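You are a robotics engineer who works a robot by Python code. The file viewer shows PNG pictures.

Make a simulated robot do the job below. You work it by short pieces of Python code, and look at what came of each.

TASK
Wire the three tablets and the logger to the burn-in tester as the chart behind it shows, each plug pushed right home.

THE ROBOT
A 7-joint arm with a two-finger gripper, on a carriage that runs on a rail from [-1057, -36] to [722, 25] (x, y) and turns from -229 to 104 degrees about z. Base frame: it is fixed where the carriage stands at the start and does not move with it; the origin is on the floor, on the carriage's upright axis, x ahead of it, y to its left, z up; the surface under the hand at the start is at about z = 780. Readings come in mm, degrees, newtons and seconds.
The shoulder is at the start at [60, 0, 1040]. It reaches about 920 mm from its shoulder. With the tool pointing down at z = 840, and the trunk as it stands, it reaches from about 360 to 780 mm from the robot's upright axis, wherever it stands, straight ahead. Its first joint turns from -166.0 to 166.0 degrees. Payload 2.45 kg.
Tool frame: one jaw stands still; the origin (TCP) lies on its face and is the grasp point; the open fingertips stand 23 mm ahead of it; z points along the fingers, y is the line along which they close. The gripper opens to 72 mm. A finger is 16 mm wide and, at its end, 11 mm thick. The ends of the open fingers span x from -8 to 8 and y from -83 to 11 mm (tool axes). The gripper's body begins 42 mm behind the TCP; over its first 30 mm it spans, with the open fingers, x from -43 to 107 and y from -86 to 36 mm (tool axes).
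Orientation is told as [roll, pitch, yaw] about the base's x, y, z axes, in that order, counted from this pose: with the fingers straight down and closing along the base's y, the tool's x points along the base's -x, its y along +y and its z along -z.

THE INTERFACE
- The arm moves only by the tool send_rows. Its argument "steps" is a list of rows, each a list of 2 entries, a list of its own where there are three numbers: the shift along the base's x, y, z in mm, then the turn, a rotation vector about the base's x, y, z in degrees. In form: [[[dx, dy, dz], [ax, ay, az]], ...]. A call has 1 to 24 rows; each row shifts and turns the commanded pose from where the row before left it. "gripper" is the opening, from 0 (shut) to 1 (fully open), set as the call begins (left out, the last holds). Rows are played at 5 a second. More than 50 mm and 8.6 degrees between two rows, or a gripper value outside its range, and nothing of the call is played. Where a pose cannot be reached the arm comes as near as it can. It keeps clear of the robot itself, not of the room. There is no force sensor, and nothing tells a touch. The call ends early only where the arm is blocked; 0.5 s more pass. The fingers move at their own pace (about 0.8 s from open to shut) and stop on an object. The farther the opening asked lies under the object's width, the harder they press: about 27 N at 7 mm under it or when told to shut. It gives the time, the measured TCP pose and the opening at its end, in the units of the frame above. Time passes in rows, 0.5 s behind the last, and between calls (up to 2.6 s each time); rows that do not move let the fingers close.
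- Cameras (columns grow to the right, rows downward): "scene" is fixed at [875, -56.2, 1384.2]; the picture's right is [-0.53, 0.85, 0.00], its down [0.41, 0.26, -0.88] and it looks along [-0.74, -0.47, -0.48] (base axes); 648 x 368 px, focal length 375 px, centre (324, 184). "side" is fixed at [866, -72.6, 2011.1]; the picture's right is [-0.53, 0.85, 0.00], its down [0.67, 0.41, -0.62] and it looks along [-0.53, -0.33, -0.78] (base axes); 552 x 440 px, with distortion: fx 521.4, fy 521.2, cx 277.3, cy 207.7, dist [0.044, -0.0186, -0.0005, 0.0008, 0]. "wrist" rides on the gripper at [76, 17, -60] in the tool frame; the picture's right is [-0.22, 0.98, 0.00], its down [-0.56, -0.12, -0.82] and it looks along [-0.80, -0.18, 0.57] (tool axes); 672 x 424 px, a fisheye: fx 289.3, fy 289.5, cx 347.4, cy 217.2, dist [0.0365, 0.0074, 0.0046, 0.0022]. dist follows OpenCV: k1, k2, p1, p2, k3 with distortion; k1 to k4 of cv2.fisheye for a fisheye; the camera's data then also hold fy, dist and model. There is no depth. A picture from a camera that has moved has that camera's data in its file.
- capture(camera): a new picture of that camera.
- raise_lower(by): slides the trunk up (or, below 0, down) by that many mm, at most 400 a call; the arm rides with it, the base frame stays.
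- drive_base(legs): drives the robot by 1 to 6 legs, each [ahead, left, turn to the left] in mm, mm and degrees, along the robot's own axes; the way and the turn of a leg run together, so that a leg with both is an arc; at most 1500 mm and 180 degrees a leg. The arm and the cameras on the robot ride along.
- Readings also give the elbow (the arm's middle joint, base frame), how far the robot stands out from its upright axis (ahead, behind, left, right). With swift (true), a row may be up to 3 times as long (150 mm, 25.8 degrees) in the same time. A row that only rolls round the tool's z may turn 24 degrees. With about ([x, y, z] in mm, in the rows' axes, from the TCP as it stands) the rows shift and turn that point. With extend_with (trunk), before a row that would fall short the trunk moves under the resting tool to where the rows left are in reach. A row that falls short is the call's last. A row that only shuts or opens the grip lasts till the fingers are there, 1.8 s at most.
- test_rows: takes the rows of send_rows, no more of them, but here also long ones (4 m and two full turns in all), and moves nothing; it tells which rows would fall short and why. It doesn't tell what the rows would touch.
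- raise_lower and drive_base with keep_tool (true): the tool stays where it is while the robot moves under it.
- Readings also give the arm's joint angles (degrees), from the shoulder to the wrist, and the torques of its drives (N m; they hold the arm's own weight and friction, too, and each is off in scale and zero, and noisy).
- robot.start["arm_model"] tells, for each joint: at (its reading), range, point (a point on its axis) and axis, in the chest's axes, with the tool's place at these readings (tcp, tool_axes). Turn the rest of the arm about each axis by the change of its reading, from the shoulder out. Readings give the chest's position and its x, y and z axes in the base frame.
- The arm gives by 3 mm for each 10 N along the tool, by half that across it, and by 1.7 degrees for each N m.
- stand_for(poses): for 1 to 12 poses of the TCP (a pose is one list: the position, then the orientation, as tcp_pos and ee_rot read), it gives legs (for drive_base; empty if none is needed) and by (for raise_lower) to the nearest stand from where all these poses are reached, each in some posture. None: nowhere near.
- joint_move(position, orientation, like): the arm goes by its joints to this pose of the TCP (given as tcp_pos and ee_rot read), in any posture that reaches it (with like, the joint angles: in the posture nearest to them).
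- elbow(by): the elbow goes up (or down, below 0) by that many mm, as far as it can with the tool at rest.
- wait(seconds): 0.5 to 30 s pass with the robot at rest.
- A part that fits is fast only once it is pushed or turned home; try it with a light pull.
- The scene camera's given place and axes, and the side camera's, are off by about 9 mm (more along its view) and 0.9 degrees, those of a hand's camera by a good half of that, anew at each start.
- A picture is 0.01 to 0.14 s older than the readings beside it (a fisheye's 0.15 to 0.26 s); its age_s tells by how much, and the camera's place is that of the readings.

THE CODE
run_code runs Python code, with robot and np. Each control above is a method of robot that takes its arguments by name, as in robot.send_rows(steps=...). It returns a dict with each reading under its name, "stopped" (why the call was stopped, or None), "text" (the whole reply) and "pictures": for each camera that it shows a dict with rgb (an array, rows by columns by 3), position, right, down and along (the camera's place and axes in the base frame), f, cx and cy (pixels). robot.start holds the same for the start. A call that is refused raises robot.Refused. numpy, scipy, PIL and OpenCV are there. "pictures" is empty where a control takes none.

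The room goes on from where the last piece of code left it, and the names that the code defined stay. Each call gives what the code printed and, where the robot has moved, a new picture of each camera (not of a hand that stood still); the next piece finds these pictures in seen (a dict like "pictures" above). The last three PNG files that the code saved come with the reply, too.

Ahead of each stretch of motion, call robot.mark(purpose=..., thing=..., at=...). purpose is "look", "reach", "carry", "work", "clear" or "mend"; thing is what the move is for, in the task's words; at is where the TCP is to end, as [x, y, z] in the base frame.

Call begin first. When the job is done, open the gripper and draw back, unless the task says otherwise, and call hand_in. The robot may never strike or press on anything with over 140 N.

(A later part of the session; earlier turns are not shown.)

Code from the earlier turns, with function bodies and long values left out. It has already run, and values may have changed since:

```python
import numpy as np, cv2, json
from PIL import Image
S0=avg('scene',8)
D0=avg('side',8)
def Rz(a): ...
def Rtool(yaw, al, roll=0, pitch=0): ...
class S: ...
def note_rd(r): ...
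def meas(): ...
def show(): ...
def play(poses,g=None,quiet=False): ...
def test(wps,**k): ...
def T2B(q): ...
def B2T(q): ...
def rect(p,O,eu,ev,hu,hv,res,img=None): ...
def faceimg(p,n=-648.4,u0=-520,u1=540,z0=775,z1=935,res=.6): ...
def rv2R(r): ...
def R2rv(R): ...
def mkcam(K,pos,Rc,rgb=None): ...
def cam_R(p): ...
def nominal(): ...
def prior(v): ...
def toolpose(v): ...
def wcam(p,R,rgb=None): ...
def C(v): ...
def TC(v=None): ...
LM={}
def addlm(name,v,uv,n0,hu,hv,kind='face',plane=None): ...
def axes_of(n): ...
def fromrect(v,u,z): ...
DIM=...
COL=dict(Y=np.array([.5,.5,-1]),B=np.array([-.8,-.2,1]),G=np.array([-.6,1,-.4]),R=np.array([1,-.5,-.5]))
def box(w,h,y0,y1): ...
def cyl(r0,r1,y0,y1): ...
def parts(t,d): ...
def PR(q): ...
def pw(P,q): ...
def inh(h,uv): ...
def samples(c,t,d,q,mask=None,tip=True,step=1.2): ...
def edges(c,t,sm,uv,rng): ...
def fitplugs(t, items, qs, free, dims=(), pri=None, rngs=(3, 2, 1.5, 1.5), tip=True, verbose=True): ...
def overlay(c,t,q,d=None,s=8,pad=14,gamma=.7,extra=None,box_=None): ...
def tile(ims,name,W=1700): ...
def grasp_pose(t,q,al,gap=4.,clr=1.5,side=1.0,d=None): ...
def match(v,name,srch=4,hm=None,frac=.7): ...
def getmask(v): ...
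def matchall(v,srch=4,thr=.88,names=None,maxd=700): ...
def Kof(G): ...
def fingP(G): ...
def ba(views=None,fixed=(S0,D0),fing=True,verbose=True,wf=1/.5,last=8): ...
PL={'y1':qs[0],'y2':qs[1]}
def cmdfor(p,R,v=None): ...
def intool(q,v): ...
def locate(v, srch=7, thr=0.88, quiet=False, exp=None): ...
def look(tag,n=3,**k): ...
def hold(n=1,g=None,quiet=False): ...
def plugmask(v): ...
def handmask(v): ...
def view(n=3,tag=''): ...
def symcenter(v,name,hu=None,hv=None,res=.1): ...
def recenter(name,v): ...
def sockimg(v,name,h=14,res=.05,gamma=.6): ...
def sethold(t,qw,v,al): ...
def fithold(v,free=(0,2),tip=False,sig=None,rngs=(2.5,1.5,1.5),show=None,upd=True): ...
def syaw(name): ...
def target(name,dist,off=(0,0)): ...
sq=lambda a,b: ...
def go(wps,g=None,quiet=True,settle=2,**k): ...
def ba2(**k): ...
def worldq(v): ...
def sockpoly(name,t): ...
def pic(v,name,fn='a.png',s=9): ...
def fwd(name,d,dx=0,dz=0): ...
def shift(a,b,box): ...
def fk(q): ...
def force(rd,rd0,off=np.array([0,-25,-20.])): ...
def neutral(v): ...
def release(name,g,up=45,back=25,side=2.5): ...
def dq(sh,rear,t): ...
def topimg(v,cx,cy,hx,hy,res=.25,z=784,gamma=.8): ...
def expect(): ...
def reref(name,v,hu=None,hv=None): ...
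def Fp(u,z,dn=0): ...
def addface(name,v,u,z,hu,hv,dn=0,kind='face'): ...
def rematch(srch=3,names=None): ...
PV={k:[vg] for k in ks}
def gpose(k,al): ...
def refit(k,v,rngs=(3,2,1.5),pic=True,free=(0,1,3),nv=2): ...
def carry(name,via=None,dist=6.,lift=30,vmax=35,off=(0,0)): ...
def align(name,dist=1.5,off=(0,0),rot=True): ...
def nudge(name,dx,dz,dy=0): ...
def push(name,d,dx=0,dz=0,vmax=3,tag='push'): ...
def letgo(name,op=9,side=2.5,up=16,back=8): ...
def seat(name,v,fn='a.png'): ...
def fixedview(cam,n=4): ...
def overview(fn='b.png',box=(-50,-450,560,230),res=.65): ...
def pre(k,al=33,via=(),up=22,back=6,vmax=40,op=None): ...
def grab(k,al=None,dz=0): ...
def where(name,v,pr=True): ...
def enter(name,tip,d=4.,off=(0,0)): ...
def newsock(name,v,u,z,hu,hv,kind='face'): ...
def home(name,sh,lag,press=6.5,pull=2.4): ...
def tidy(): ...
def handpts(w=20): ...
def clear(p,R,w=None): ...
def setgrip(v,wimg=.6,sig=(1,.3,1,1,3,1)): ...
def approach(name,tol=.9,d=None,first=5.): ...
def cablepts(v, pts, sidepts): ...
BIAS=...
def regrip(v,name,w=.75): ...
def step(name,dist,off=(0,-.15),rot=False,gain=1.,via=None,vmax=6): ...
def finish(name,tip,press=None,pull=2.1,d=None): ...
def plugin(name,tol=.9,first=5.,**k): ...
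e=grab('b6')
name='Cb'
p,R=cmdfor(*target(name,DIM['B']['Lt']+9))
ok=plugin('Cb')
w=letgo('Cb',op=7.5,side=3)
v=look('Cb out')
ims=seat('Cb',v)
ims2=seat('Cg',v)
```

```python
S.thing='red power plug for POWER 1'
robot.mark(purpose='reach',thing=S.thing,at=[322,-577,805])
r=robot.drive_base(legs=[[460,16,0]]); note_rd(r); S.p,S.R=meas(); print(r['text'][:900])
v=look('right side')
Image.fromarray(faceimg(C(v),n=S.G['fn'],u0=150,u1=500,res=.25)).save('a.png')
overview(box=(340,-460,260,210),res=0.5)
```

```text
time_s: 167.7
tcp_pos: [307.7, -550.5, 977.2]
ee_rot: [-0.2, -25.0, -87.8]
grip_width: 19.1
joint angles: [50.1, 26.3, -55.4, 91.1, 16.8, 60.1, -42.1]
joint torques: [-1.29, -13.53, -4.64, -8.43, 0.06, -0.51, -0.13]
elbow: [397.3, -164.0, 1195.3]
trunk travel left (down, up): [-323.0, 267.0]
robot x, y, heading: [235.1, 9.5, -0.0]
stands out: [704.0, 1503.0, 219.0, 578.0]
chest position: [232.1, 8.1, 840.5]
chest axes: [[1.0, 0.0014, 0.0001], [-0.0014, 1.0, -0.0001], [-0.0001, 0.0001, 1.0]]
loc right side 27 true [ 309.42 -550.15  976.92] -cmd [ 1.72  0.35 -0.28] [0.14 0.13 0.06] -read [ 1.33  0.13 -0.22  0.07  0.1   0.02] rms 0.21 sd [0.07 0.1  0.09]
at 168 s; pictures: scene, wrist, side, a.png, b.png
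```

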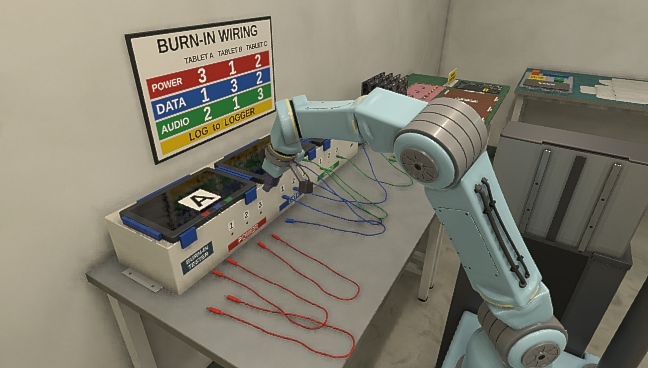

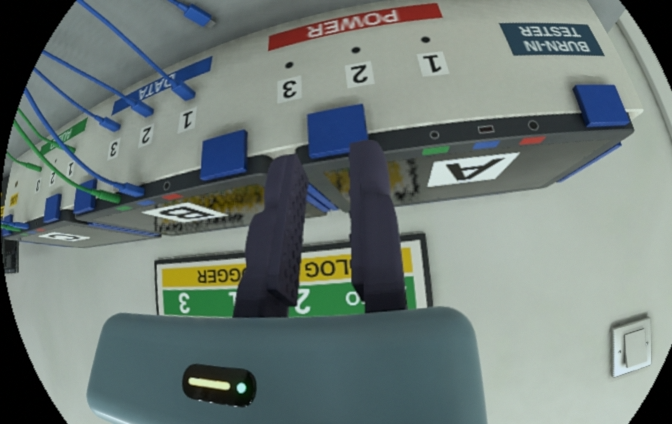

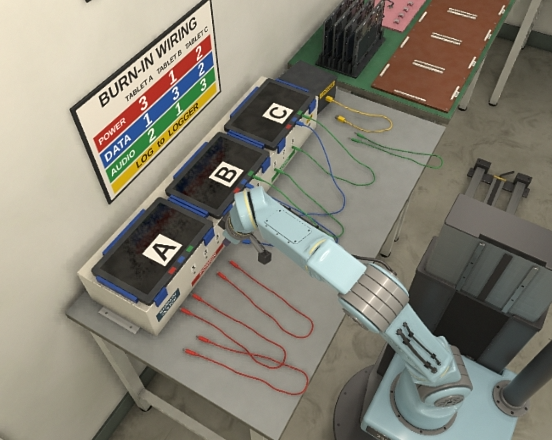

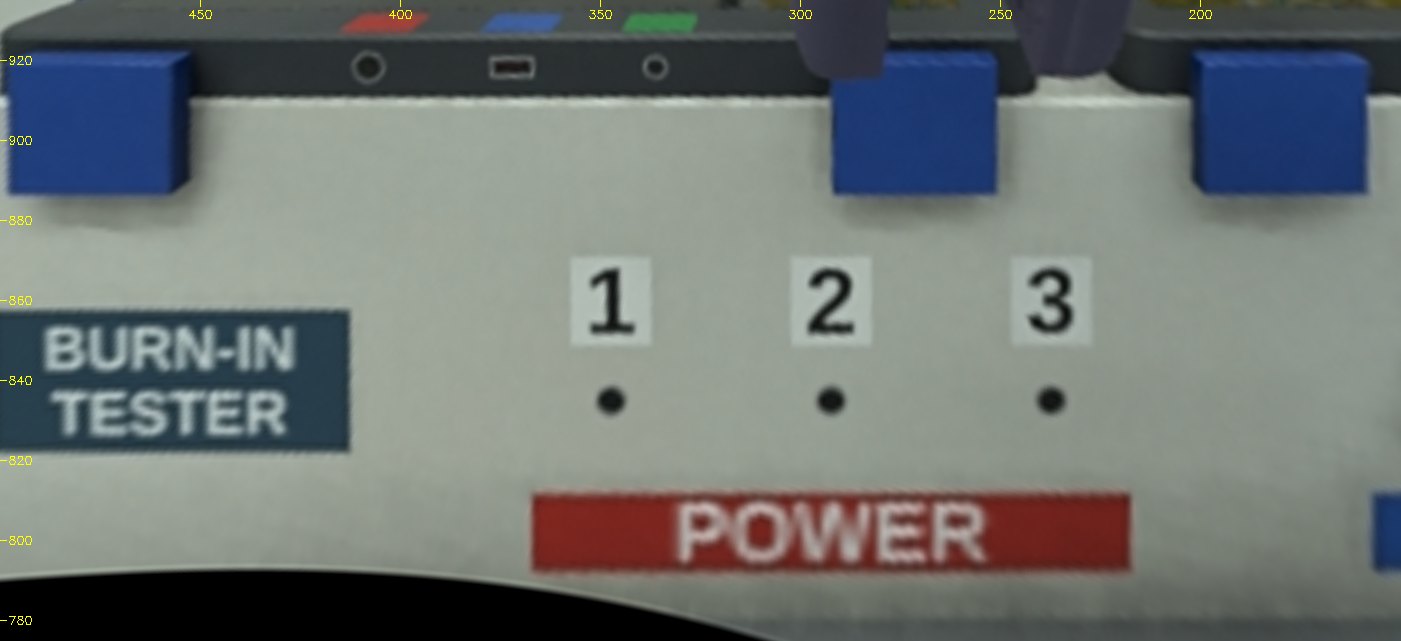

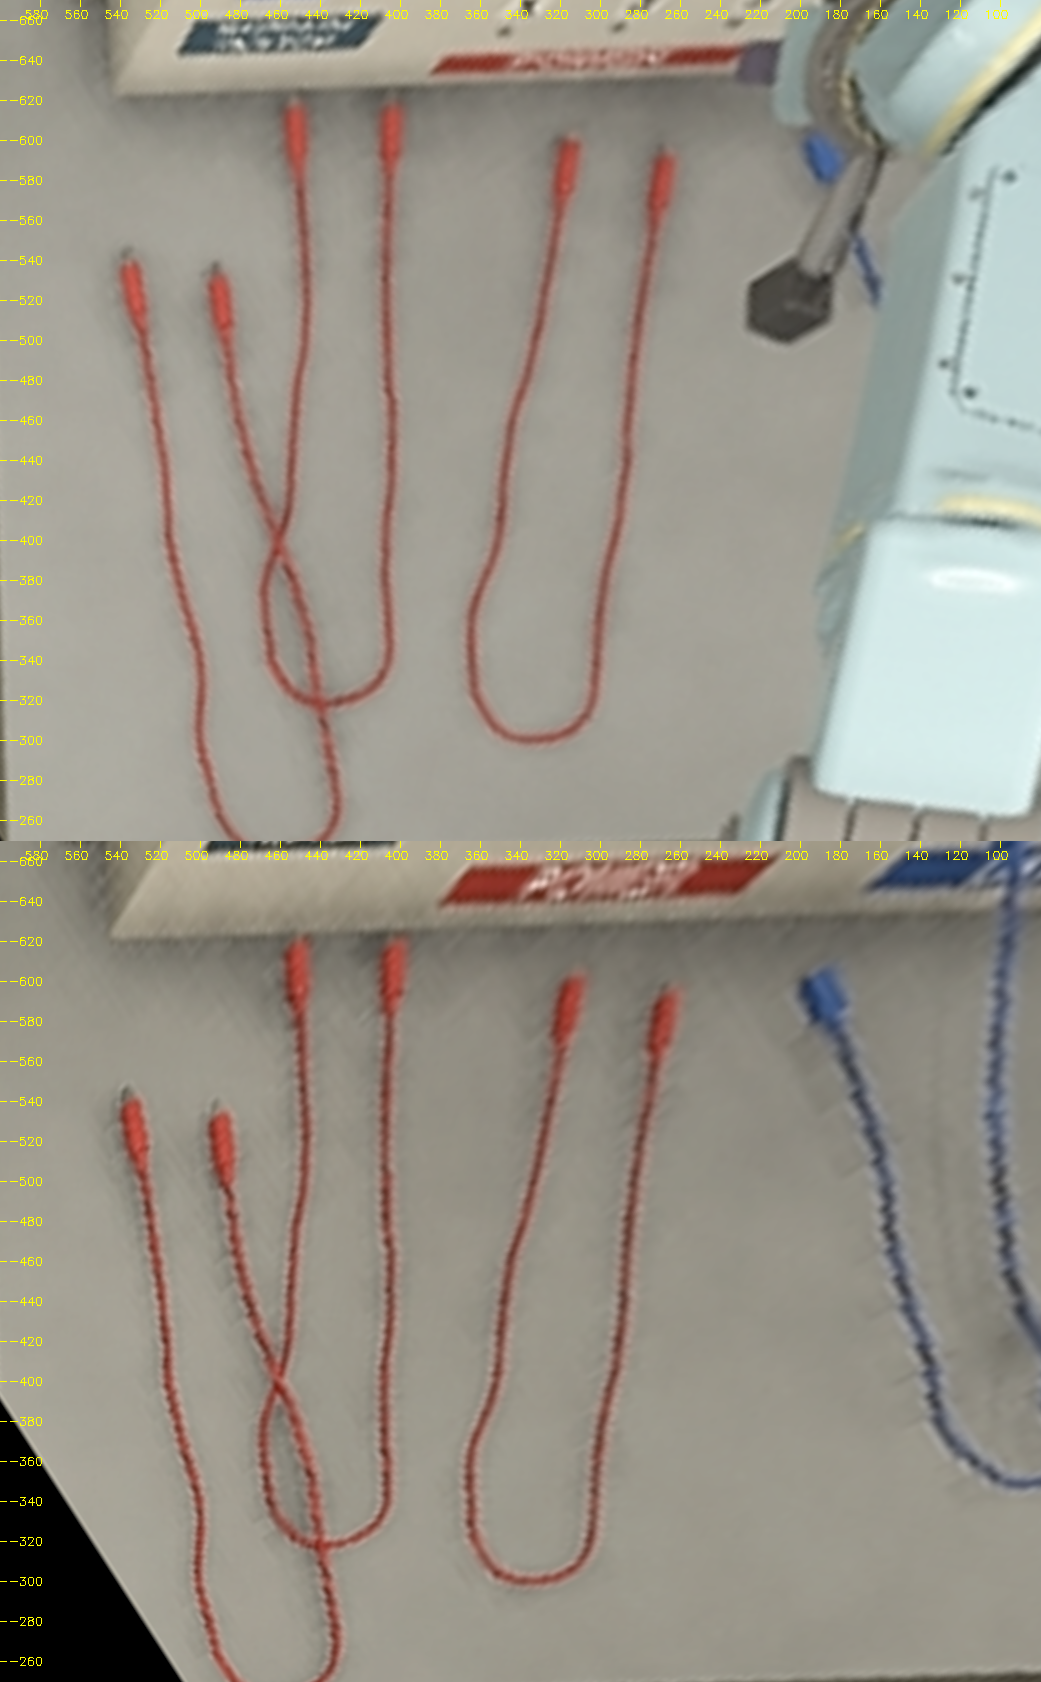

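```python
print({k:(LM[k]['kind'],(LM[k]['X']@Rz(S.G['fy'])).round(1).tolist()) for k in LM})
print(list(v['obs']))
```

```text
{'LOG': ('face', [-297.5, -642.7, 835.2]), 'lLOG': ('face', [-298.2, -642.6, 863.2]), 'A3': ('face', [-182.6, -642.7, 835.1]), 'A2': ('face', [-127.7, -642.6, 835.1]), 'dA3': ('face', [-183.1, -642.5, 860.4]), 'bA-': ('face', [-202.1, -642.7, 802.1]), 'tA': ('face', [-137.5, -642.6, 802.6]), 'Cg': ('tab', [-243.4, -643.7, 918.1]), 'Cb': ('tab', [-207.5, -643.5, 918.1]), 'Cr': ('tab', [-171.5, -643.5, 918.1]), 'LGR': ('logger', [-458.2, -658.6, 825.2]), 'lR': ('logger', [-495.8, -654.0, 860.1]), 'lGG': ('logger', [-462.1, -658.2, 859.8]), 'A1': ('face', [-72.7, -642.6, 835.1]), 'dA1': ('face', [-73.0, -642.5, 860.3]), 'dA2': ('face', [-127.5, -642.5, 860.0]), 'bA+': ('face', [-53.3, -642.6, 802.6]), 'bD-': ('face', [6.5, -642.7, 802.6]), 'D3': ('face', [27.1, -642.5, 835.1]), 'dD3': ('face', [25.5, -642.6, 860.5]), 'D2': ('face', [82.2, -642.6, 835.1]), 'D1': ('face', [137.2, -642.6, 835.1]), 'dD2': ('face', [81.8, -642.6, 860.4]), 'dD1': ('face', [136.7, -642.6, 860.3]), 'bD+': ('face', [156.2, -642.5, 802.6]), 'P1': ('face', [347.0, -642.6, 835.1]), 'P2': ('face', [291.8, -642.6, 835.1]), 'P3': ('face', [237.0, -642.6, 835.1]), 'bP-': ('face', [216.8, -642.9, 802.4]), 'bP+': ('face', [366.1, -642.6, 802.0]), 'dP1': ('face', [347.2, -642.6, 859.8]), 'dP2': ('face', [292.1, -642.6, 859.9]), 'dP3': ('face', [236.4, -642.6, 860.4]), 'mCr': ('top', [-171.7, -651.2, 926.1]), 'mCb': ('top', [-207.4, -651.6, 926.1]), 'mCg': ('top', [-243.6, -651.4, 926.1]), 'mBr': ('top', [117.6, -651.8, 926.1]), 'mBb': ('top', [82.0, -651.9, 926.1]), 'mBg': ('top', [45.8, -651.5, 926.2]), 'tC': ('top', [-210.3, -705.4, 926.3]), 'tB': ('top', [78.3, -708.1, 926.2]), 'mAr':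 ('top', [408.5, -650.8, 926.1]), 'mAb': ('top', [372.0, -649.9, 926.1]), 'mAg': ('top', [336.9, -650.7, 926.1]), 'c3': ('chart', [-94.5, -893.2, 1039.6]), 'c2': ('chart', [-92.9, -893.0, 1099.3]), 'c1': ('chart', [26.1, -893.1, 1041.0]), 'c3b': ('chart', [24.2, -893.0, 1094.3]), 'cL': ('chart', [-14.3, -893.3, 996.2]), 'cP2': ('chart', [-97.3, -893.0, 1147.6]), 'lLO': ('logger', [-428.8, -662.1, 858.9]), 'lRe': ('logger', [-497.9, -653.7, 859.6]), 'lL': ('logger', [-417.7, -663.5, 860.6]), 'lE': ('logger', [-478.2, -656.1, 862.8]), 'lG': ('face', [-312.8, -642.6, 863.6]), 'tA2': ('face', [-108.6, -642.6, 802.4]), 'lL2': ('face', [-285.9, -642.5, 862.5]), 'c4': ('chart', [-13.2, -893.4, 994.3]), 'c5': ('chart', [100.4, -893.0, 982.2]), 'c6': ('chart', [145.4, -893.0, 1040.9]), 'c7': ('chart', [143.1, -892.9, 1094.7]), 'c8': ('chart', [-94.0, -893.1, 1042.0]), 'c9': ('chart', [-90.1, -893.1, 1086.8]), 'Br': ('tab', [118.3, -643.5, 918.1]), 'Bb': ('tab', [82.3, -643.5, 918.1]), 'tD': ('face', [98.8, -642.6, 802.5]), 'tD2': ('face', [66.8, -642.6, 802.5]), 'cA': ('chart', [261.8, -893.0, 1038.6]), 'cD': ('chart', [265.3, -892.8, 1101.5]), 'cLG': ('chart', [176.5, -893.1, 987.0]), 'cA2': ('chart', [145.0, -893.0, 1038.5]), 'Bg': ('tab', [46.3, -643.5, 918.0]), 'cP': ('chart', [285.5, -893.1, 1191.5]), 'cP3': ('chart', [136.0, -892.9, 1143.5]), 'cD1': ('chart', [141.4, -892.9, 1092.6])}
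['LOG', 'lLOG', 'dA3', 'bA+', 'bD-', 'dD3', 'dD2', 'dD1', 'bD+', 'P1', 'P2', 'P3', 'bP-', 'bP+', 'dP3', 'mBr', 'mBb', 'tB', 'mAr', 'c3', 'cL', 'lG', 'lL2', 'c4', 'c8', 'Br', 'cLG']
at 168 s; pictures: none, as the robot has not moved
```

```python
for k in ['P1','P2','dP1','dP2','bP+','mAr','mAb','mAg']:
    LM.pop(k)
    for u in S.views+[S0,D0]: u.get('obs',{}).pop(k,None)
newsock('P1',v,347.3,835.1,7,7); newsock('P2',v,292.3,835.1,7,7)
addface('dP1',v,347.2,860,11,13); addface('dP2',v,292.2,860,11,13); addface('bP+',v,366.5,802.5,10,12)
addface('tP',v,315,802.5,17,11); addface('tP2',v,270,802.5,17,11)
addface('BI1',v,425,840,16,20); addface('BI2',v,470,840,22,20)
newsock('Ar',v,408,918.2,7,5.5,'tab'); newsock('Ab',v,372,918.2,9,5.5,'tab'); newsock('Ag',v,336.2,918.2,6,5.5,'tab')
tidy(); rematch(3); ba2(last=3)
print({k:(LM[k]['X']@Rz(S.G['fy'])).round(2).tolist() for k in ['P1','P2','P3','D1','D2','D3','A1','A2','A3','Ar','Ab','Ag','Br','Bb','Bg','Cr']})
print({k:sum(k in u.get('obs',{}) for u in S.views+[S0,D0]) for k in ['P1','P2','P3','Ar','Ab','Ag','dP1','BI1','BI2']})
```

```text
P1 [-0.15 -0.14]
P2 [-0.12 -0.12]
Ar [ 0.33 -0.28]
Ab [ 0.26 -0.28]
Ag [ 0.04 -0.3 ]
48 Cb 1.8 26 d [ 0.11 -0.62  0.45  0.03  0.   -0.06] rms 0.05 max 0.23
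49 Cb out 35 d [ 0.33  0.68 -0.18  0.06  0.06 -0.03] rms 0.06 max 0.22
50 right side 35 d [ 1.19 -0.26 -0.12  0.07  0.09 -0.  ] rms 0.14 max 0.58
cost 461.9 X [ 75.8   14.83 -59.7 ] [-0.35  0.02 -0.07] sd [0.25 0.16 0.35 0.04 0.06 0.05]
{'fy': (1.94, 0.04), 'fn': (-642.79, 0.37), 'tabn': (-643.79, 0.39), 'ly': (-5.03, 0.23), 'ln': (-709.48, 1.56), 'cn': (-893.25, 0.46), 'zs': (835.07, 0.26), 'zt': (918.02, 0.25), 'ztop': (926.2, 0.27), 'zb': (-31.56, 0.28), 'hx': (7.36, 0.1), 'py': (0.84, 0.11), 'zf': (22.76, 0.2), 'df': (0.0, 0.0), 'dcx': (-0.0, 0.0), 'dcy': (-0.0, 0.0), 'dk': (-0.0, 0.0)}
{'P1': [347.24, -642.77, 835.05], 'P2': [292.29, -642.8, 835.03], 'P3': [237.28, -642.81, 835.04], 'D1': [137.32, -642.85, 835.05], 'D2': [82.31, -642.81, 835.07], 'D3': [27.25, -642.75, 835.12], 'A1': [-72.54, -642.75, 835.09], 'A2': [-127.49, -642.76, 835.09], 'A3': [-182.38, -642.87, 835.09], 'Ar': [408.34, -643.76, 918.01], 'Ab': [372.28, -643.69, 918.02], 'Ag': [336.25, -643.65, 918.06], 'Br': [118.4, -643.96, 918.04], 'Bb': [82.43, -643.83, 918.04], 'Bg': [46.3, -643.99, 918.02], 'Cr': [-171.25, -643.72, 917.99]}
{'P1': 4, 'P2': 8, 'P3': 14, 'Ar': 1, 'Ab': 2, 'Ag': 2, 'dP1': 6, 'BI1': 6, 'BI2': 3}
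at 168 s; pictures: none, as the robot has not moved
```

```python
for k,(a,b) in dict(r1=((268.5,-591),(271,-567)),r2=((316,-598),(320,-574)),r3=((406,-616),(406.5,-592)),r4=((454,-616),(453,-592)),r5=((493,-531),(490,-508)),r6=((537,-538),(533,-514))).items():
    PL[k]=dq(np.array(a,float),b,'R'); PV[k]=[]
robot.mark(purpose='reach',thing=S.thing,at=[324,-577,805])
go([(np.array([330,-525,880.]),Rtool(-6,18))],g=19/72,vmax=40,settle=3); show()
v=look('r2 look')
Image.fromarray(topimg(v,350,-585,130,60,res=.2)).save('b.png')
tile([overlay(C(v),'R',PL[k],s=8,pad=12)[0] for k in ['r1','r2']],'a.png')
```

```text
t 170.0 tcp [ 331.5 -525.1  879.8] dev [ 1.5 -0.1 -0.2] [-0.1   0.01  0.2 ] w 19.1 stop None q [46.4, 31.7, -54.9, 101.6, 22.0, 52.4, -33.3] tq [-0.96, -13.66, -4.89, -7.51, -0.03, -0.38, -0.08]
loc r2 look 15 true [ 332.59 -525.36  879.63] -cmd [ 2.59 -0.36 -0.37] [-0.14 -0.01  0.18] -read [ 0.91  0.48  0.26 -0.09  0.05 -0.03] rms 0.06 sd [0.09 0.12 0.23]
at 170 s; pictures: scene, wrist, side, b.png, a.png
```

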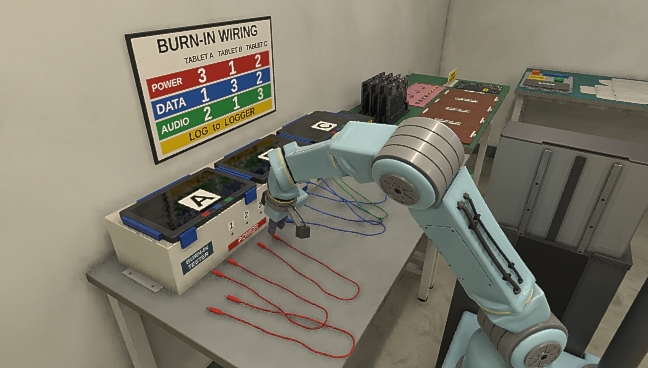

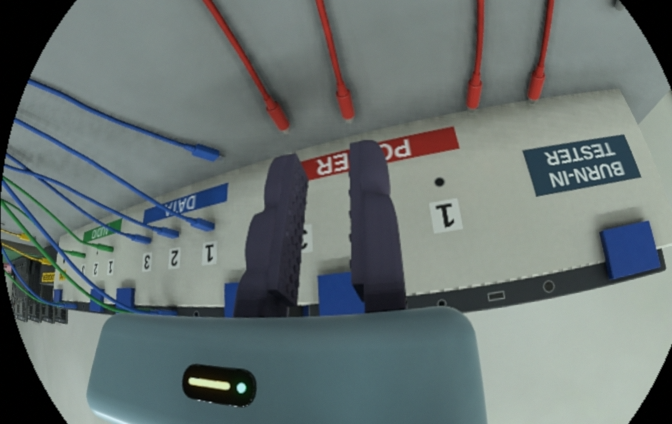

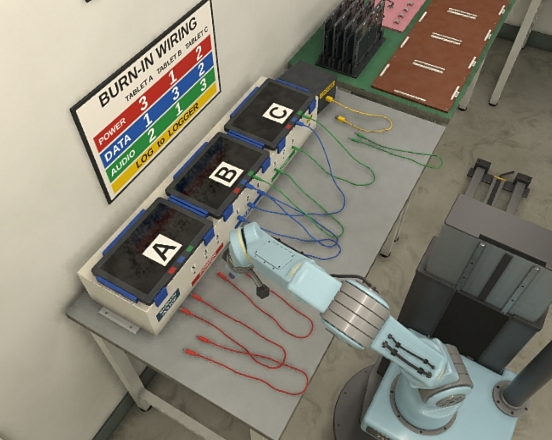

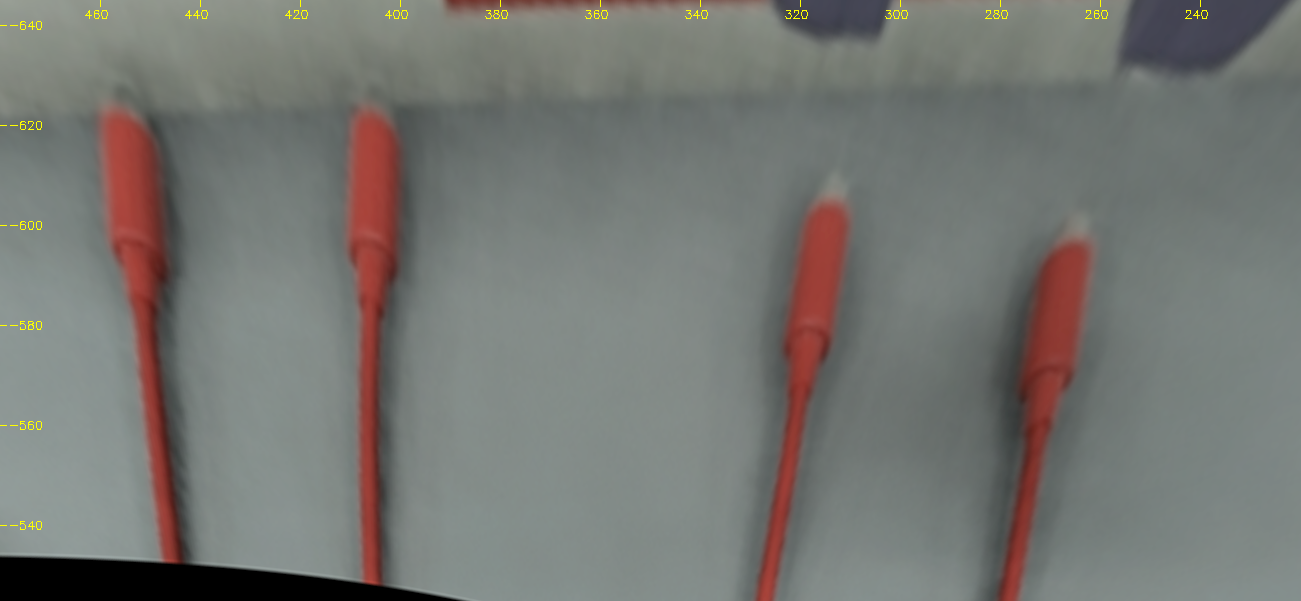

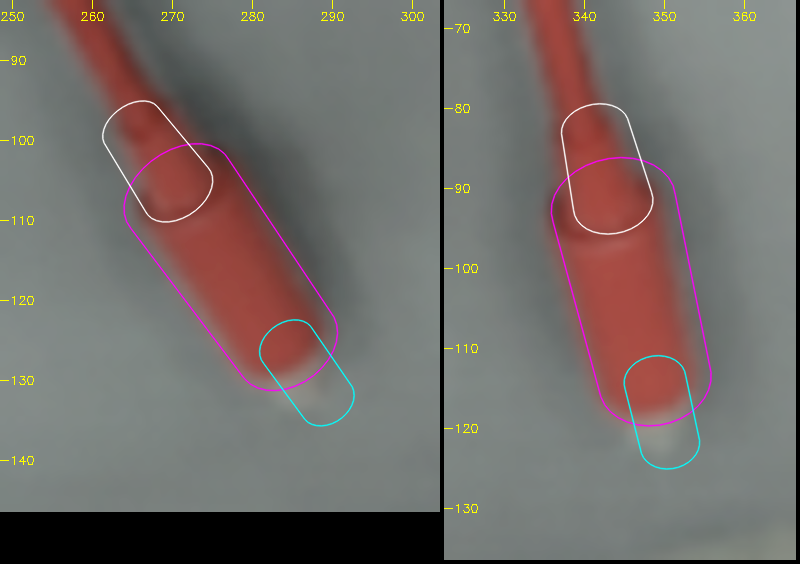

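```python
ks=['r1','r2','r3','r4']; print(S.ztab, COL)
m=getmask(v); items=[(C(v),m,i) for i in range(4)]
DIM['R']['w']=9.
qs=[PL[k].copy() for k in ks]
for q in qs: q[2]=S.ztab+4.5
qs,d=fitplugs('R',items,qs,[0,1,3],rngs=(5,3,2),tip=False)
qs,d=fitplugs('R',items,qs,[0,1,2,3],dims=['w','L','rb','rb2','Lb'],tip=False,pri=lambda Q,D:[(q[2]-S.ztab-D['w']/2)/.1 for q in Q])
qs2,d2=fitplugs('R',items,qs,[0,1,2,3],dims=['w','L','tw','Lt'],tip=True,pri=lambda Q,D:[(q[2]-S.ztab-D['w']/2)/.1 for q in Q])
tile([overlay(C(v),'R',q,d=d2,s=8,pad=10)[0] for q in qs2]+[overlay(C(v),'R',q,d=d2,s=8,pad=10)[1] for q in qs2[:2]],'a.png')
```

```text
780.3 {'Y': array([ 0.5,  0.5, -1. ]), 'B': array([-0.8, -0.2,  1. ]), 'G': array([-0.6,  1. , -0.4]), 'R': array([ 1. , -0.5, -0.5])}
fit [(63, 0.14), (65, 0.15), (62, 0.16), (60, 0.13)] [[267.69, -590.34, 784.8, -9.35, 0.0, 0.0], [315.22, -597.95, 784.8, -9.24, 0.0, 0.0], [404.69, -615.35, 784.8, -1.41, 0.0, 0.0], [453.64, -615.52, 784.8, 5.09, 0.0, 0.0]] {}
fit [(62, 0.1), (62, 0.07), (59, 0.1), (60, 0.09)] [[267.61, -590.56, 784.71, -9.32, 0.0, 0.0], [315.21, -598.06, 784.72, -9.12, 0.0, 0.0], [404.67, -615.45, 784.72, -1.67, 0.0, 0.0], [453.63, -615.6, 784.73, 4.74, 0.0, 0.0]] {'w': 8.84, 'L': 22.97, 'rb': 2.95, 'rb2': 2.26, 'Lb': 8.96}
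fit [(73, 0.09), (72, 0.08), (69, 0.11), (69, 0.12)] [[267.6, -590.55, 784.72, -9.33, 0.0, 0.0], [315.19, -598.03, 784.73, -9.26, 0.0, 0.0], [404.64, -615.46, 784.72, -1.82, 0.0, 0.0], [453.57, -615.56, 784.73, 4.57, 0.0, 0.0]] {'w': 8.85, 'L': 22.65, 'tw': 5.41, 'Lt': 7.66}
at 170 s; pictures: a.png
```

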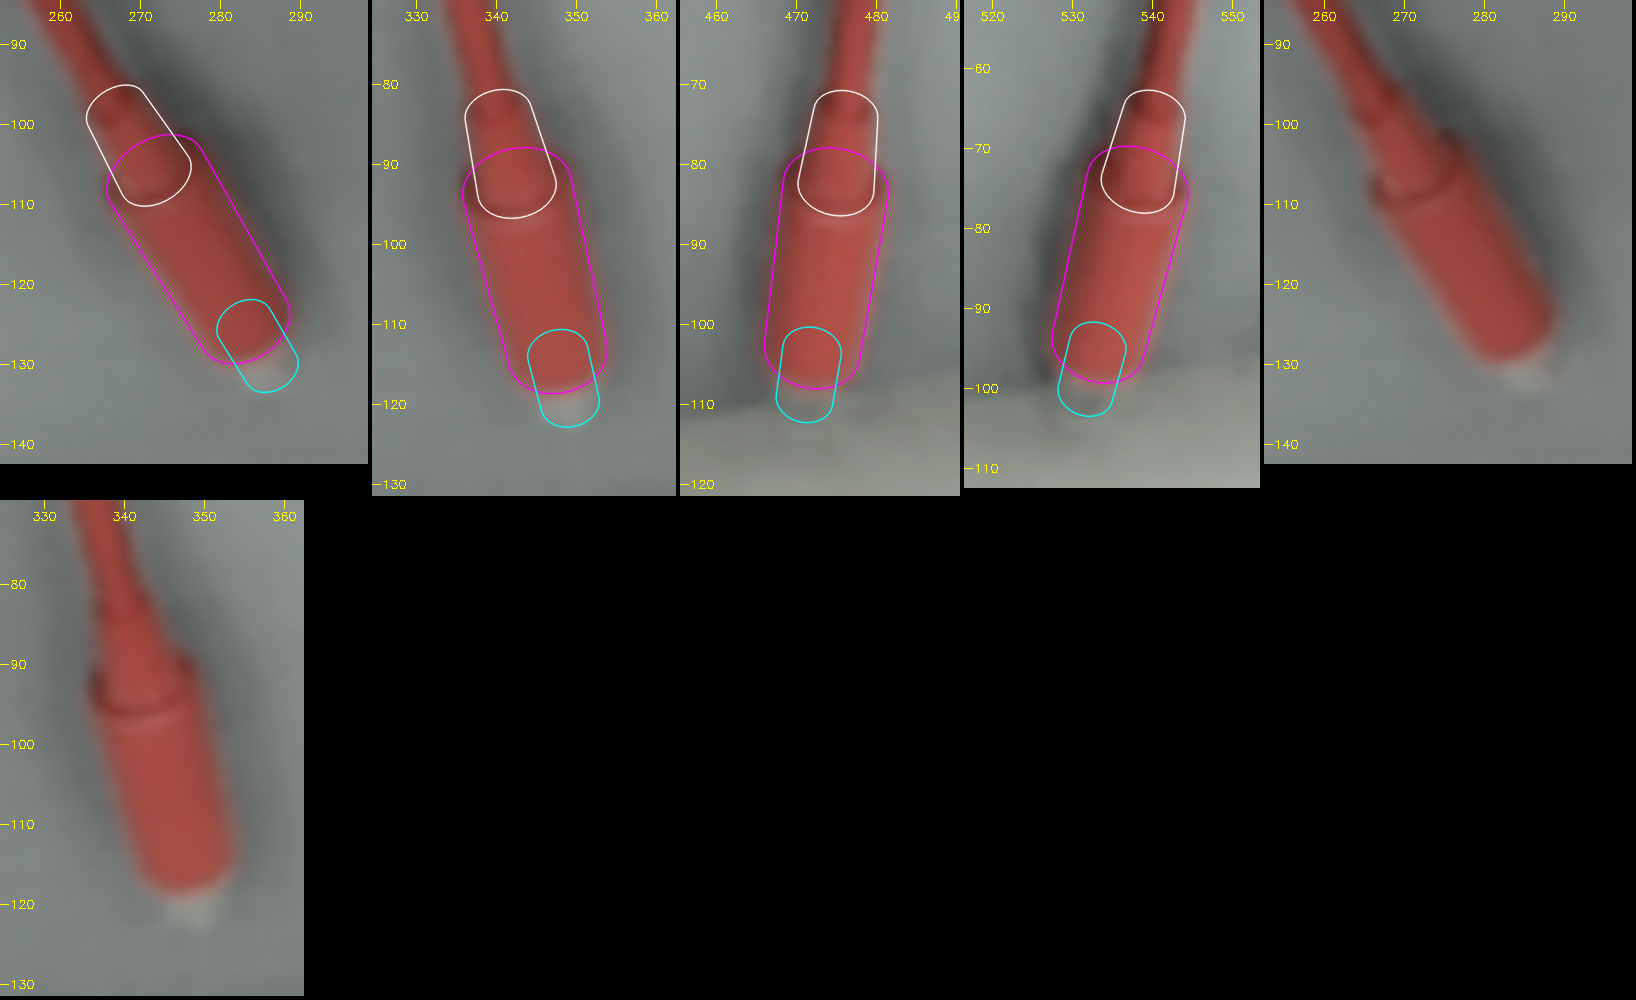

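```python
DIM['R'].update(w=9.0,L=23.0,rb=2.95,rb2=2.26,Lb=9.0,tw=5.5,Lt=9.0)
for k,q in zip(ks,qs): PL[k]=q.copy(); PL[k][2]=S.ztab+4.5; PV[k]=[v]
v=pre('r2')
ims=[]
for k in ['r1','r3','r4']:
    refit(k,v,pic=False); ims+=list(overlay(C(v),'R',PL[k],s=8,pad=10))
tile(ims,'b.png')
```

```text
loc r2 pre 19 true [ 321.23 -571.6   827.01] -cmd [-1.78 -1.34 -0.31] [-0.    0.05 -0.17] -read [-0.25 -0.4   0.11 -0.01  0.07 -0.01] rms 0.11 sd [0.05 0.07 0.1 ]
fit [(60, 0.1), (80, 0.12)] [[315.15, -597.94, 784.8, -9.23, 0.0, 0.0]] {}
  moved [-0.07  0.11  0.   -0.11  0.    0.  ]
fit [(62, 0.14), (87, 0.13)] [[267.56, -590.43, 784.8, -9.48, 0.0, 0.0]] {}
  moved [-0.05  0.13  0.   -0.16  0.    0.  ]
fit [(60, 0.1), (84, 0.11)] [[404.61, -615.29, 784.8, -1.79, 0.0, 0.0]] {}
  moved [-0.06  0.15  0.   -0.13  0.    0.  ]
fit [(59, 0.14), (89, 0.11)] [[453.57, -615.43, 784.8, 4.72, 0.0, 0.0]] {}
  moved [-0.06  0.16  0.   -0.02  0.    0.  ]
at 172 s; pictures: scene, wrist, side, a.png, b.png
```

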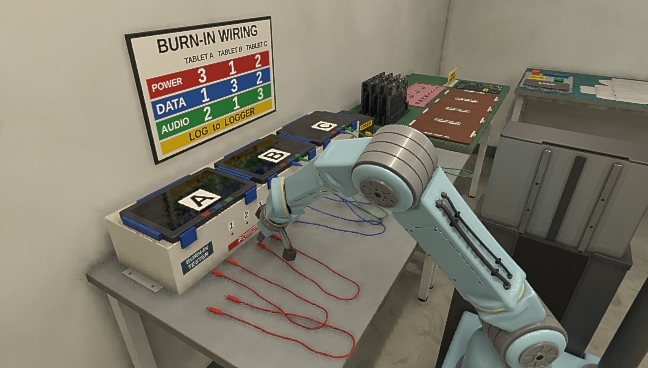

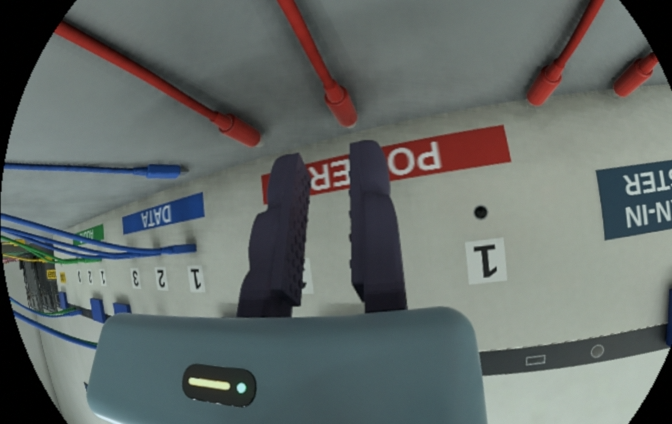

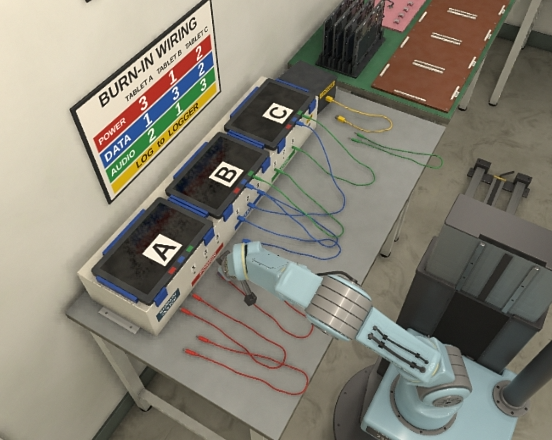

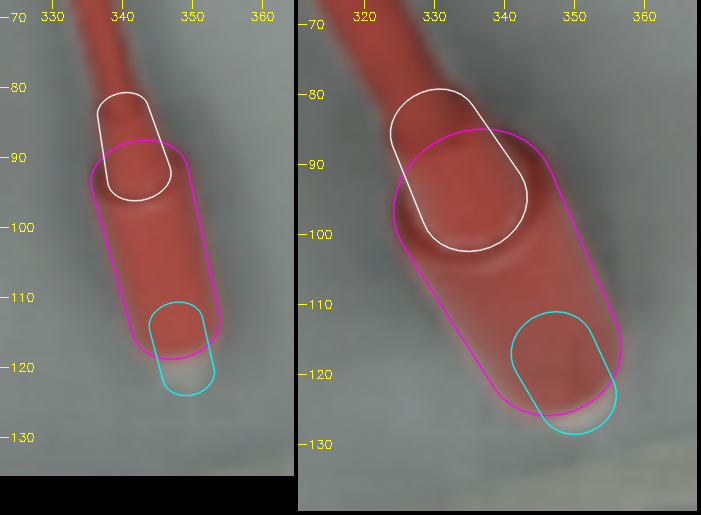

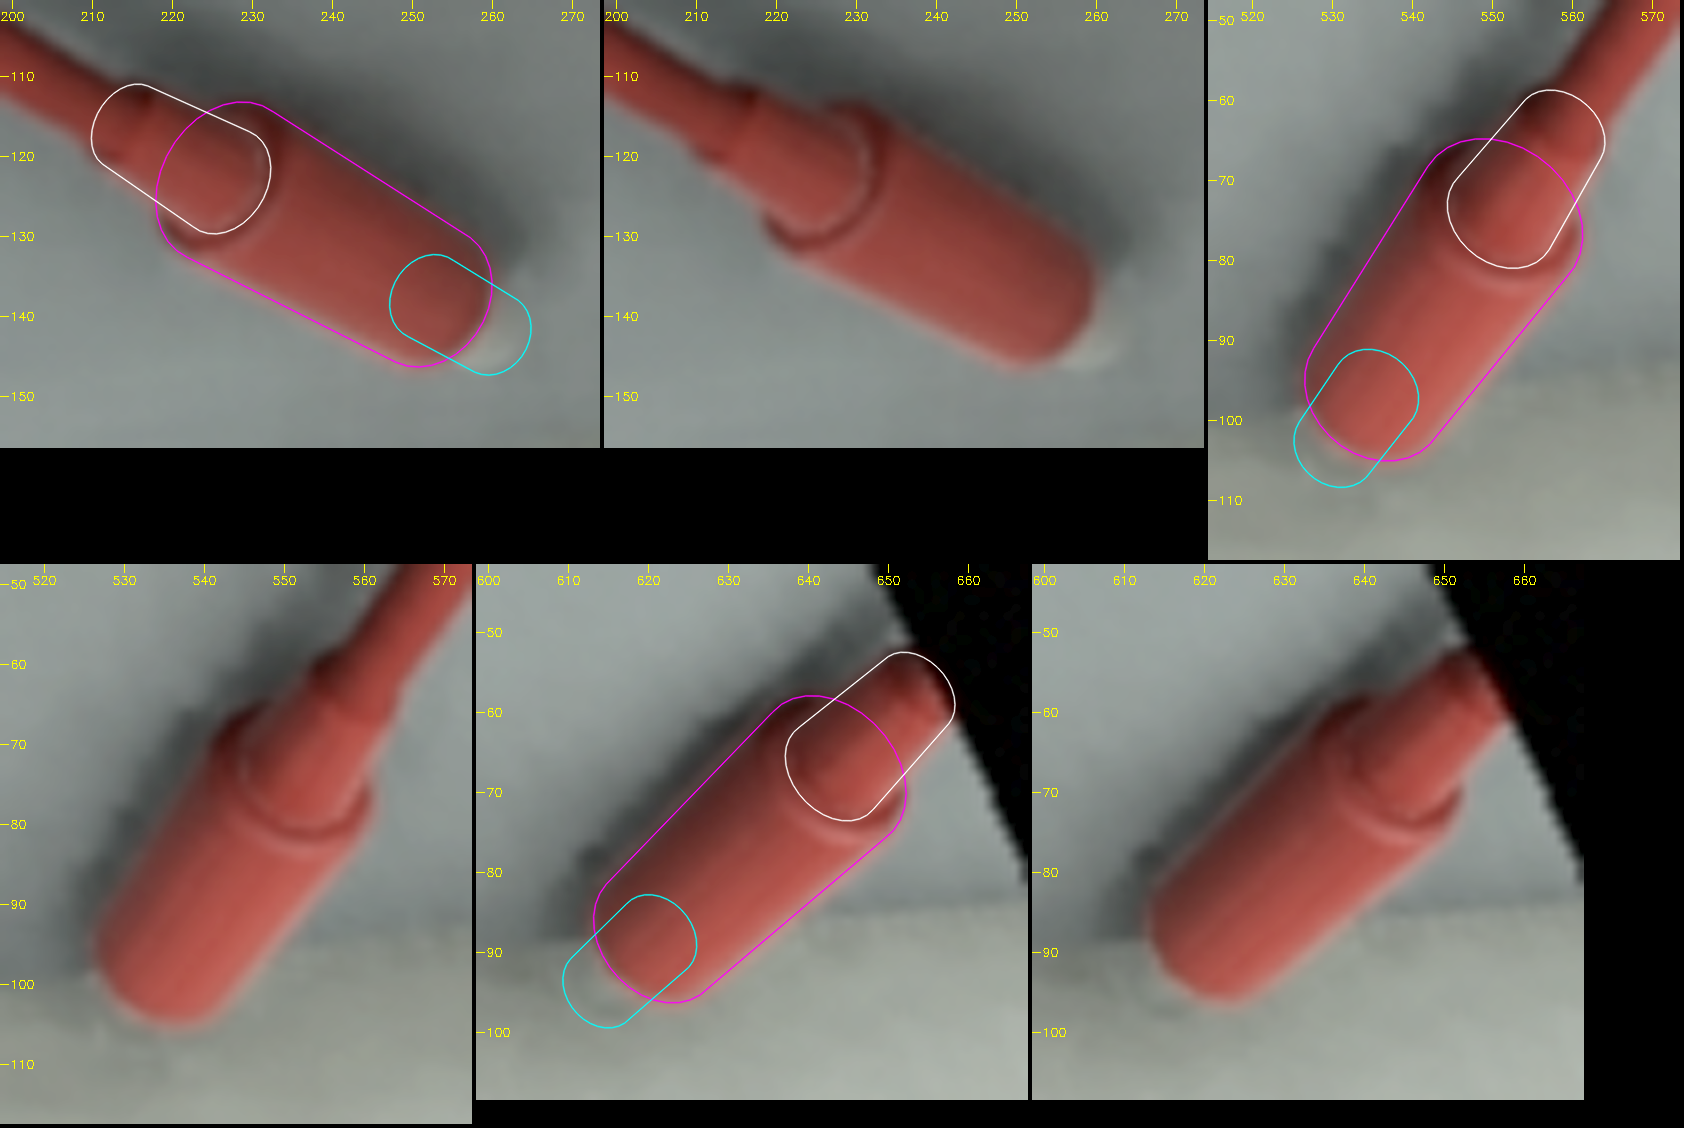

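```python
print(BIAS); DIM['R']['Lt']=9.3
e=grab('r2')
print(S.held['q'])
```

```text
{('G', 'tab'): (-0.22, 0.6), ('G', 'face'): (0.15, -0.4), ('B', 'tab'): (-0.2, 0.8), ('B', 'face'): (-0.12, 0.55), ('R', 'tab'): (-0.15, 0.4), ('R', 'face'): (0.1, -0.3), ('Y', 'face'): (0, 0)}
t 173.6 tcp [ 326.1 -575.8  805.8] dev [-0.29 -0.7   0.55] [0.11 0.12 0.11] w 7.8 stop None q [55.1, 37.1, -41.5, 106.5, 51.0, 21.0, -40.0] tq [-1.03, -16.76, -5.1, -6.84, 0.08, -0.62, -0.06]
  tcp-goal [1.54 1.05 0.63] n 22
held [ -4.3  -23.79 -20.74   0.    -0.12   0.  ] [-0.28 -0.12 -0.07]
fit [(42, 0.11)] [[-4.26, -23.79, -20.67, 0.0, 0.04, 0.0]] {}
[ -4.3        -23.7928391  -20.73583584   0.          -0.12356245
   0.        ]
at 174 s; pictures: scene, wrist, side, a.png
```

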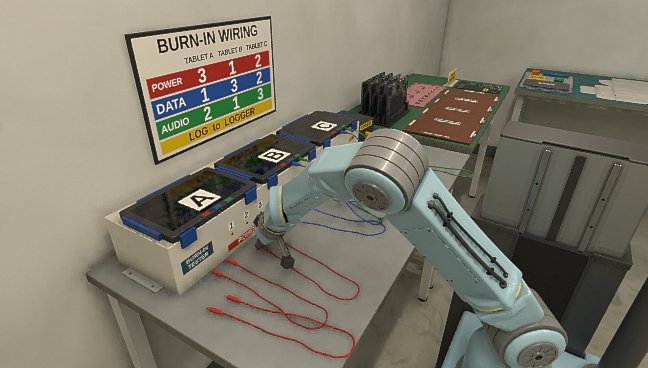

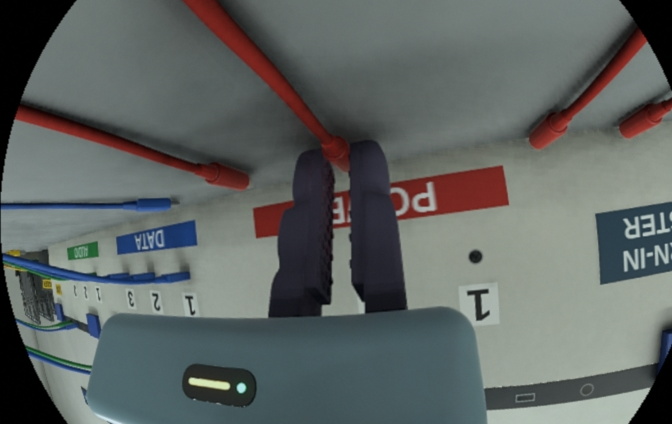

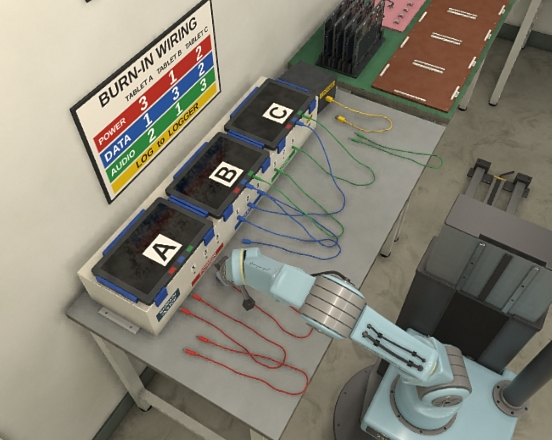

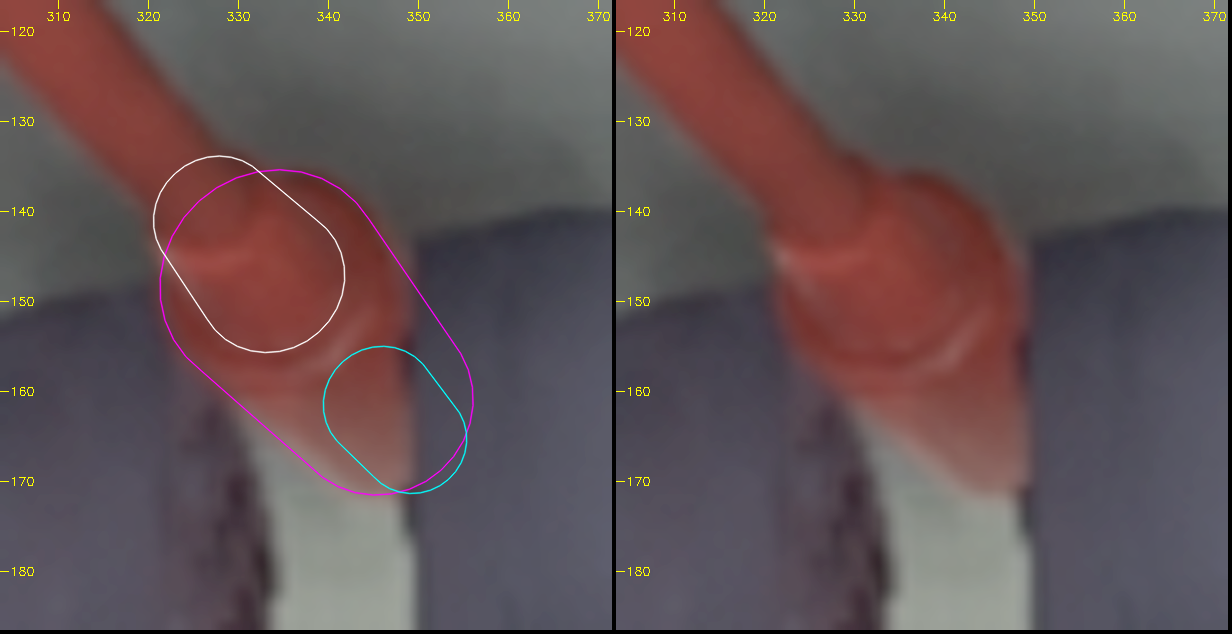

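```python
S.tmouth=S.rd['time_s']+.1
name='P1'; p,R=cmdfor(*target(name,DIM['R']['Lt']+9)); print(p,clear(p,R,w=9),clear(p+[0,-18,0],R,w=9))
v=carry(name,dist=9,via=[(S.p+[2,1,14],S.R),(p+[-14,14,-6],R),(p+[0,8,0],R)])
regrip(v,name,.9); where(name,v); pic(v,name)
```

```text
[ 371.79742942 -587.90310207  855.51198234] {'face': 23.4} {'face': 5.4}
t 175.3 tcp [ 371.9 -587.5  856.8] dev [0.1  0.4  1.29] [ 0.18  0.3  -0.04] w 7.8 stop None q [51.7, 34.5, -43.1, 100.2, 40.9, 30.4, -41.3] tq [-1.69, -16.38, -5.29, -7.57, 0.12, -0.7, -0.12]
loc P1 9 17 true [ 371.93 -587.82  855.26] -cmd [ 0.14  0.08 -0.25] [ 0.19  0.3  -0.04] -read [ 0.26 -0.13 -1.   -0.03  0.06 -0.03] rms 0.09 sd [0.04 0.06 0.07]
fit [(42, 0.19)] [[-4.12, -23.79, -20.58, 0.0, -0.16, 0.0]] {}
   tip [ 0.26  9.67 -0.33] shoulder [ 0.28 18.97 -0.37] yaw,pitch,roll [-0.15 -0.22  0.17]
at 175 s; pictures: scene, wrist, side, a.png
```

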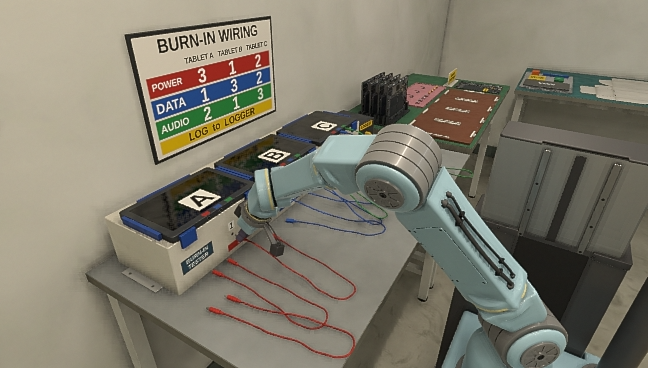

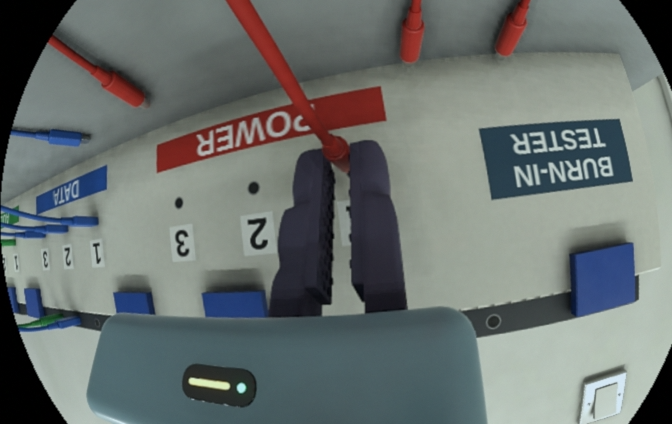

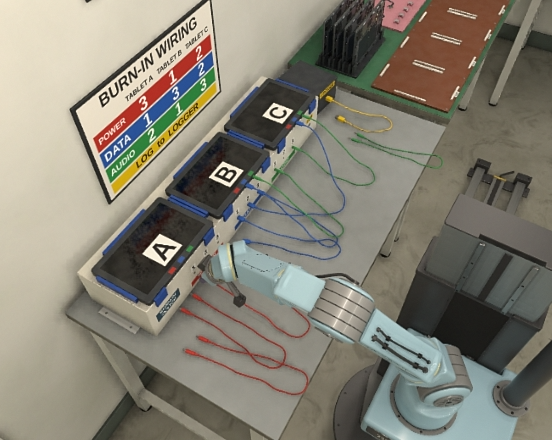

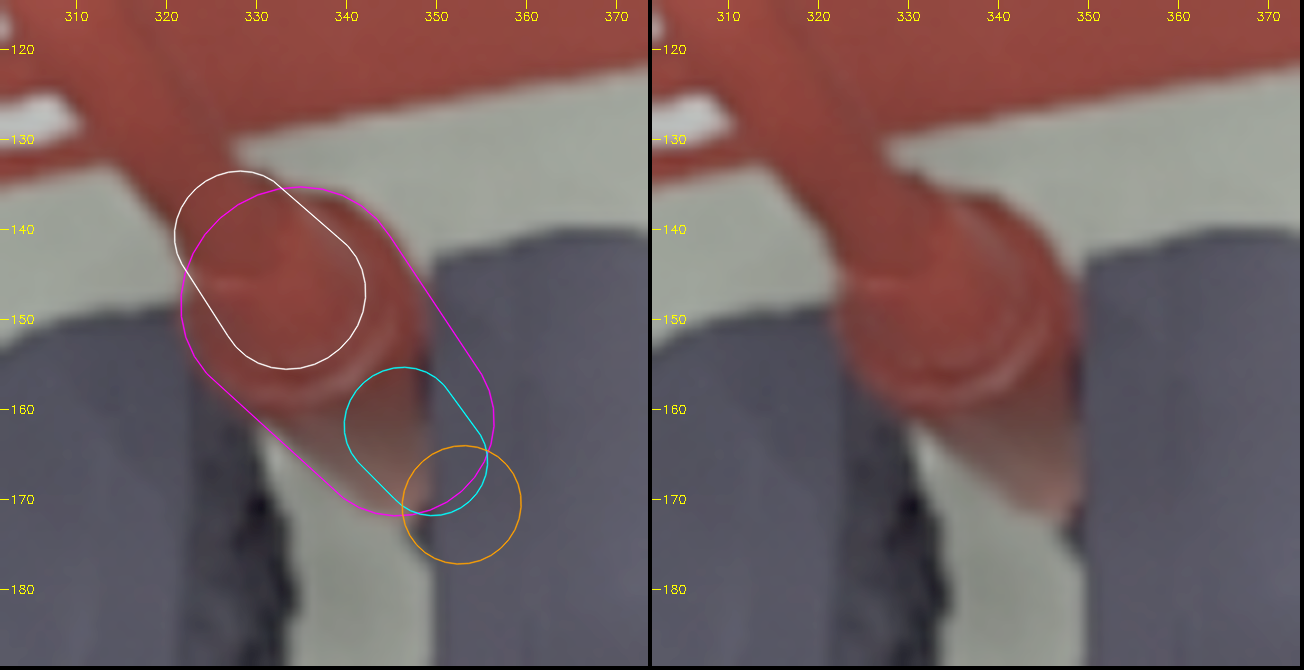

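```python
ok=plugin('P1'); print(ok)
```

```text
step 5.0 bias [-0.17 -0.46  0.67] n 18
fit [(42, 0.16)] [[-4.11, -23.79, -20.61, 0.0, -0.12, 0.0]] {}
   tip [-0.31  4.47  0.91] shoulder [-0.28 13.77  0.91] yaw,pitch,roll [-0.17 -0.01 -0.27]
step 1.8 bias [-0.51 -1.35 -0.58] n 17
fit [(42, 0.19)] [[-4.07, -23.79, -20.61, 0.0, -0.03, 0.0]] {}
   tip [-0.32  0.94 -1.28] shoulder [-0.3  10.24 -1.26] yaw,pitch,roll [-0.15  0.08 -0.25]
step 1.0 bias [-0.87 -1.34 -0.75] n 18
fit [(42, 0.17)] [[-4.09, -23.79, -20.58, 0.0, -0.08, 0.0]] {}
   tip [-0.37  1.01 -0.12] shoulder [-0.34 10.31 -0.12] yaw,pitch,roll [-0.16  0.03 -0.26]
in lag [0.15 2.65 0.16] F [ 0.5 -3.3  1.3]
   tip [ 0.04 -1.74 -0.05] shoulder [0.07 7.56 0.01] yaw,pitch,roll [-0.19  0.33 -0.26]
fit [(42, 0.13)] [[-4.07, -23.79, -20.52, 0.0, -0.26, 0.0]] {}
home lag [0.34 7.75 0.56] F [  1.7 -19.9   0.4] w 7.8
   tip [ 0.07 -9.28 -0.05] shoulder [0.12 0.02 0.12] yaw,pitch,roll [-0.35  1.03 -0.25]
   tab res {'Ar': [-0.0, -0.1]}
fit [(42, 0.15)] [[-4.15, -23.79, -20.33, 0.0, -0.82, 0.0]] {}
pull lag [ 0.2  -1.64  0.1 ] F [0.5 6.8 2.5] w 7.8
   tip [ 0.06 -9.24  0.12] shoulder [0.08 0.06 0.11] yaw,pitch,roll [-0.11 -0.06 -0.24]
HOLDS
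True
at 182 s; pictures: scene, wrist, side, a.png
```

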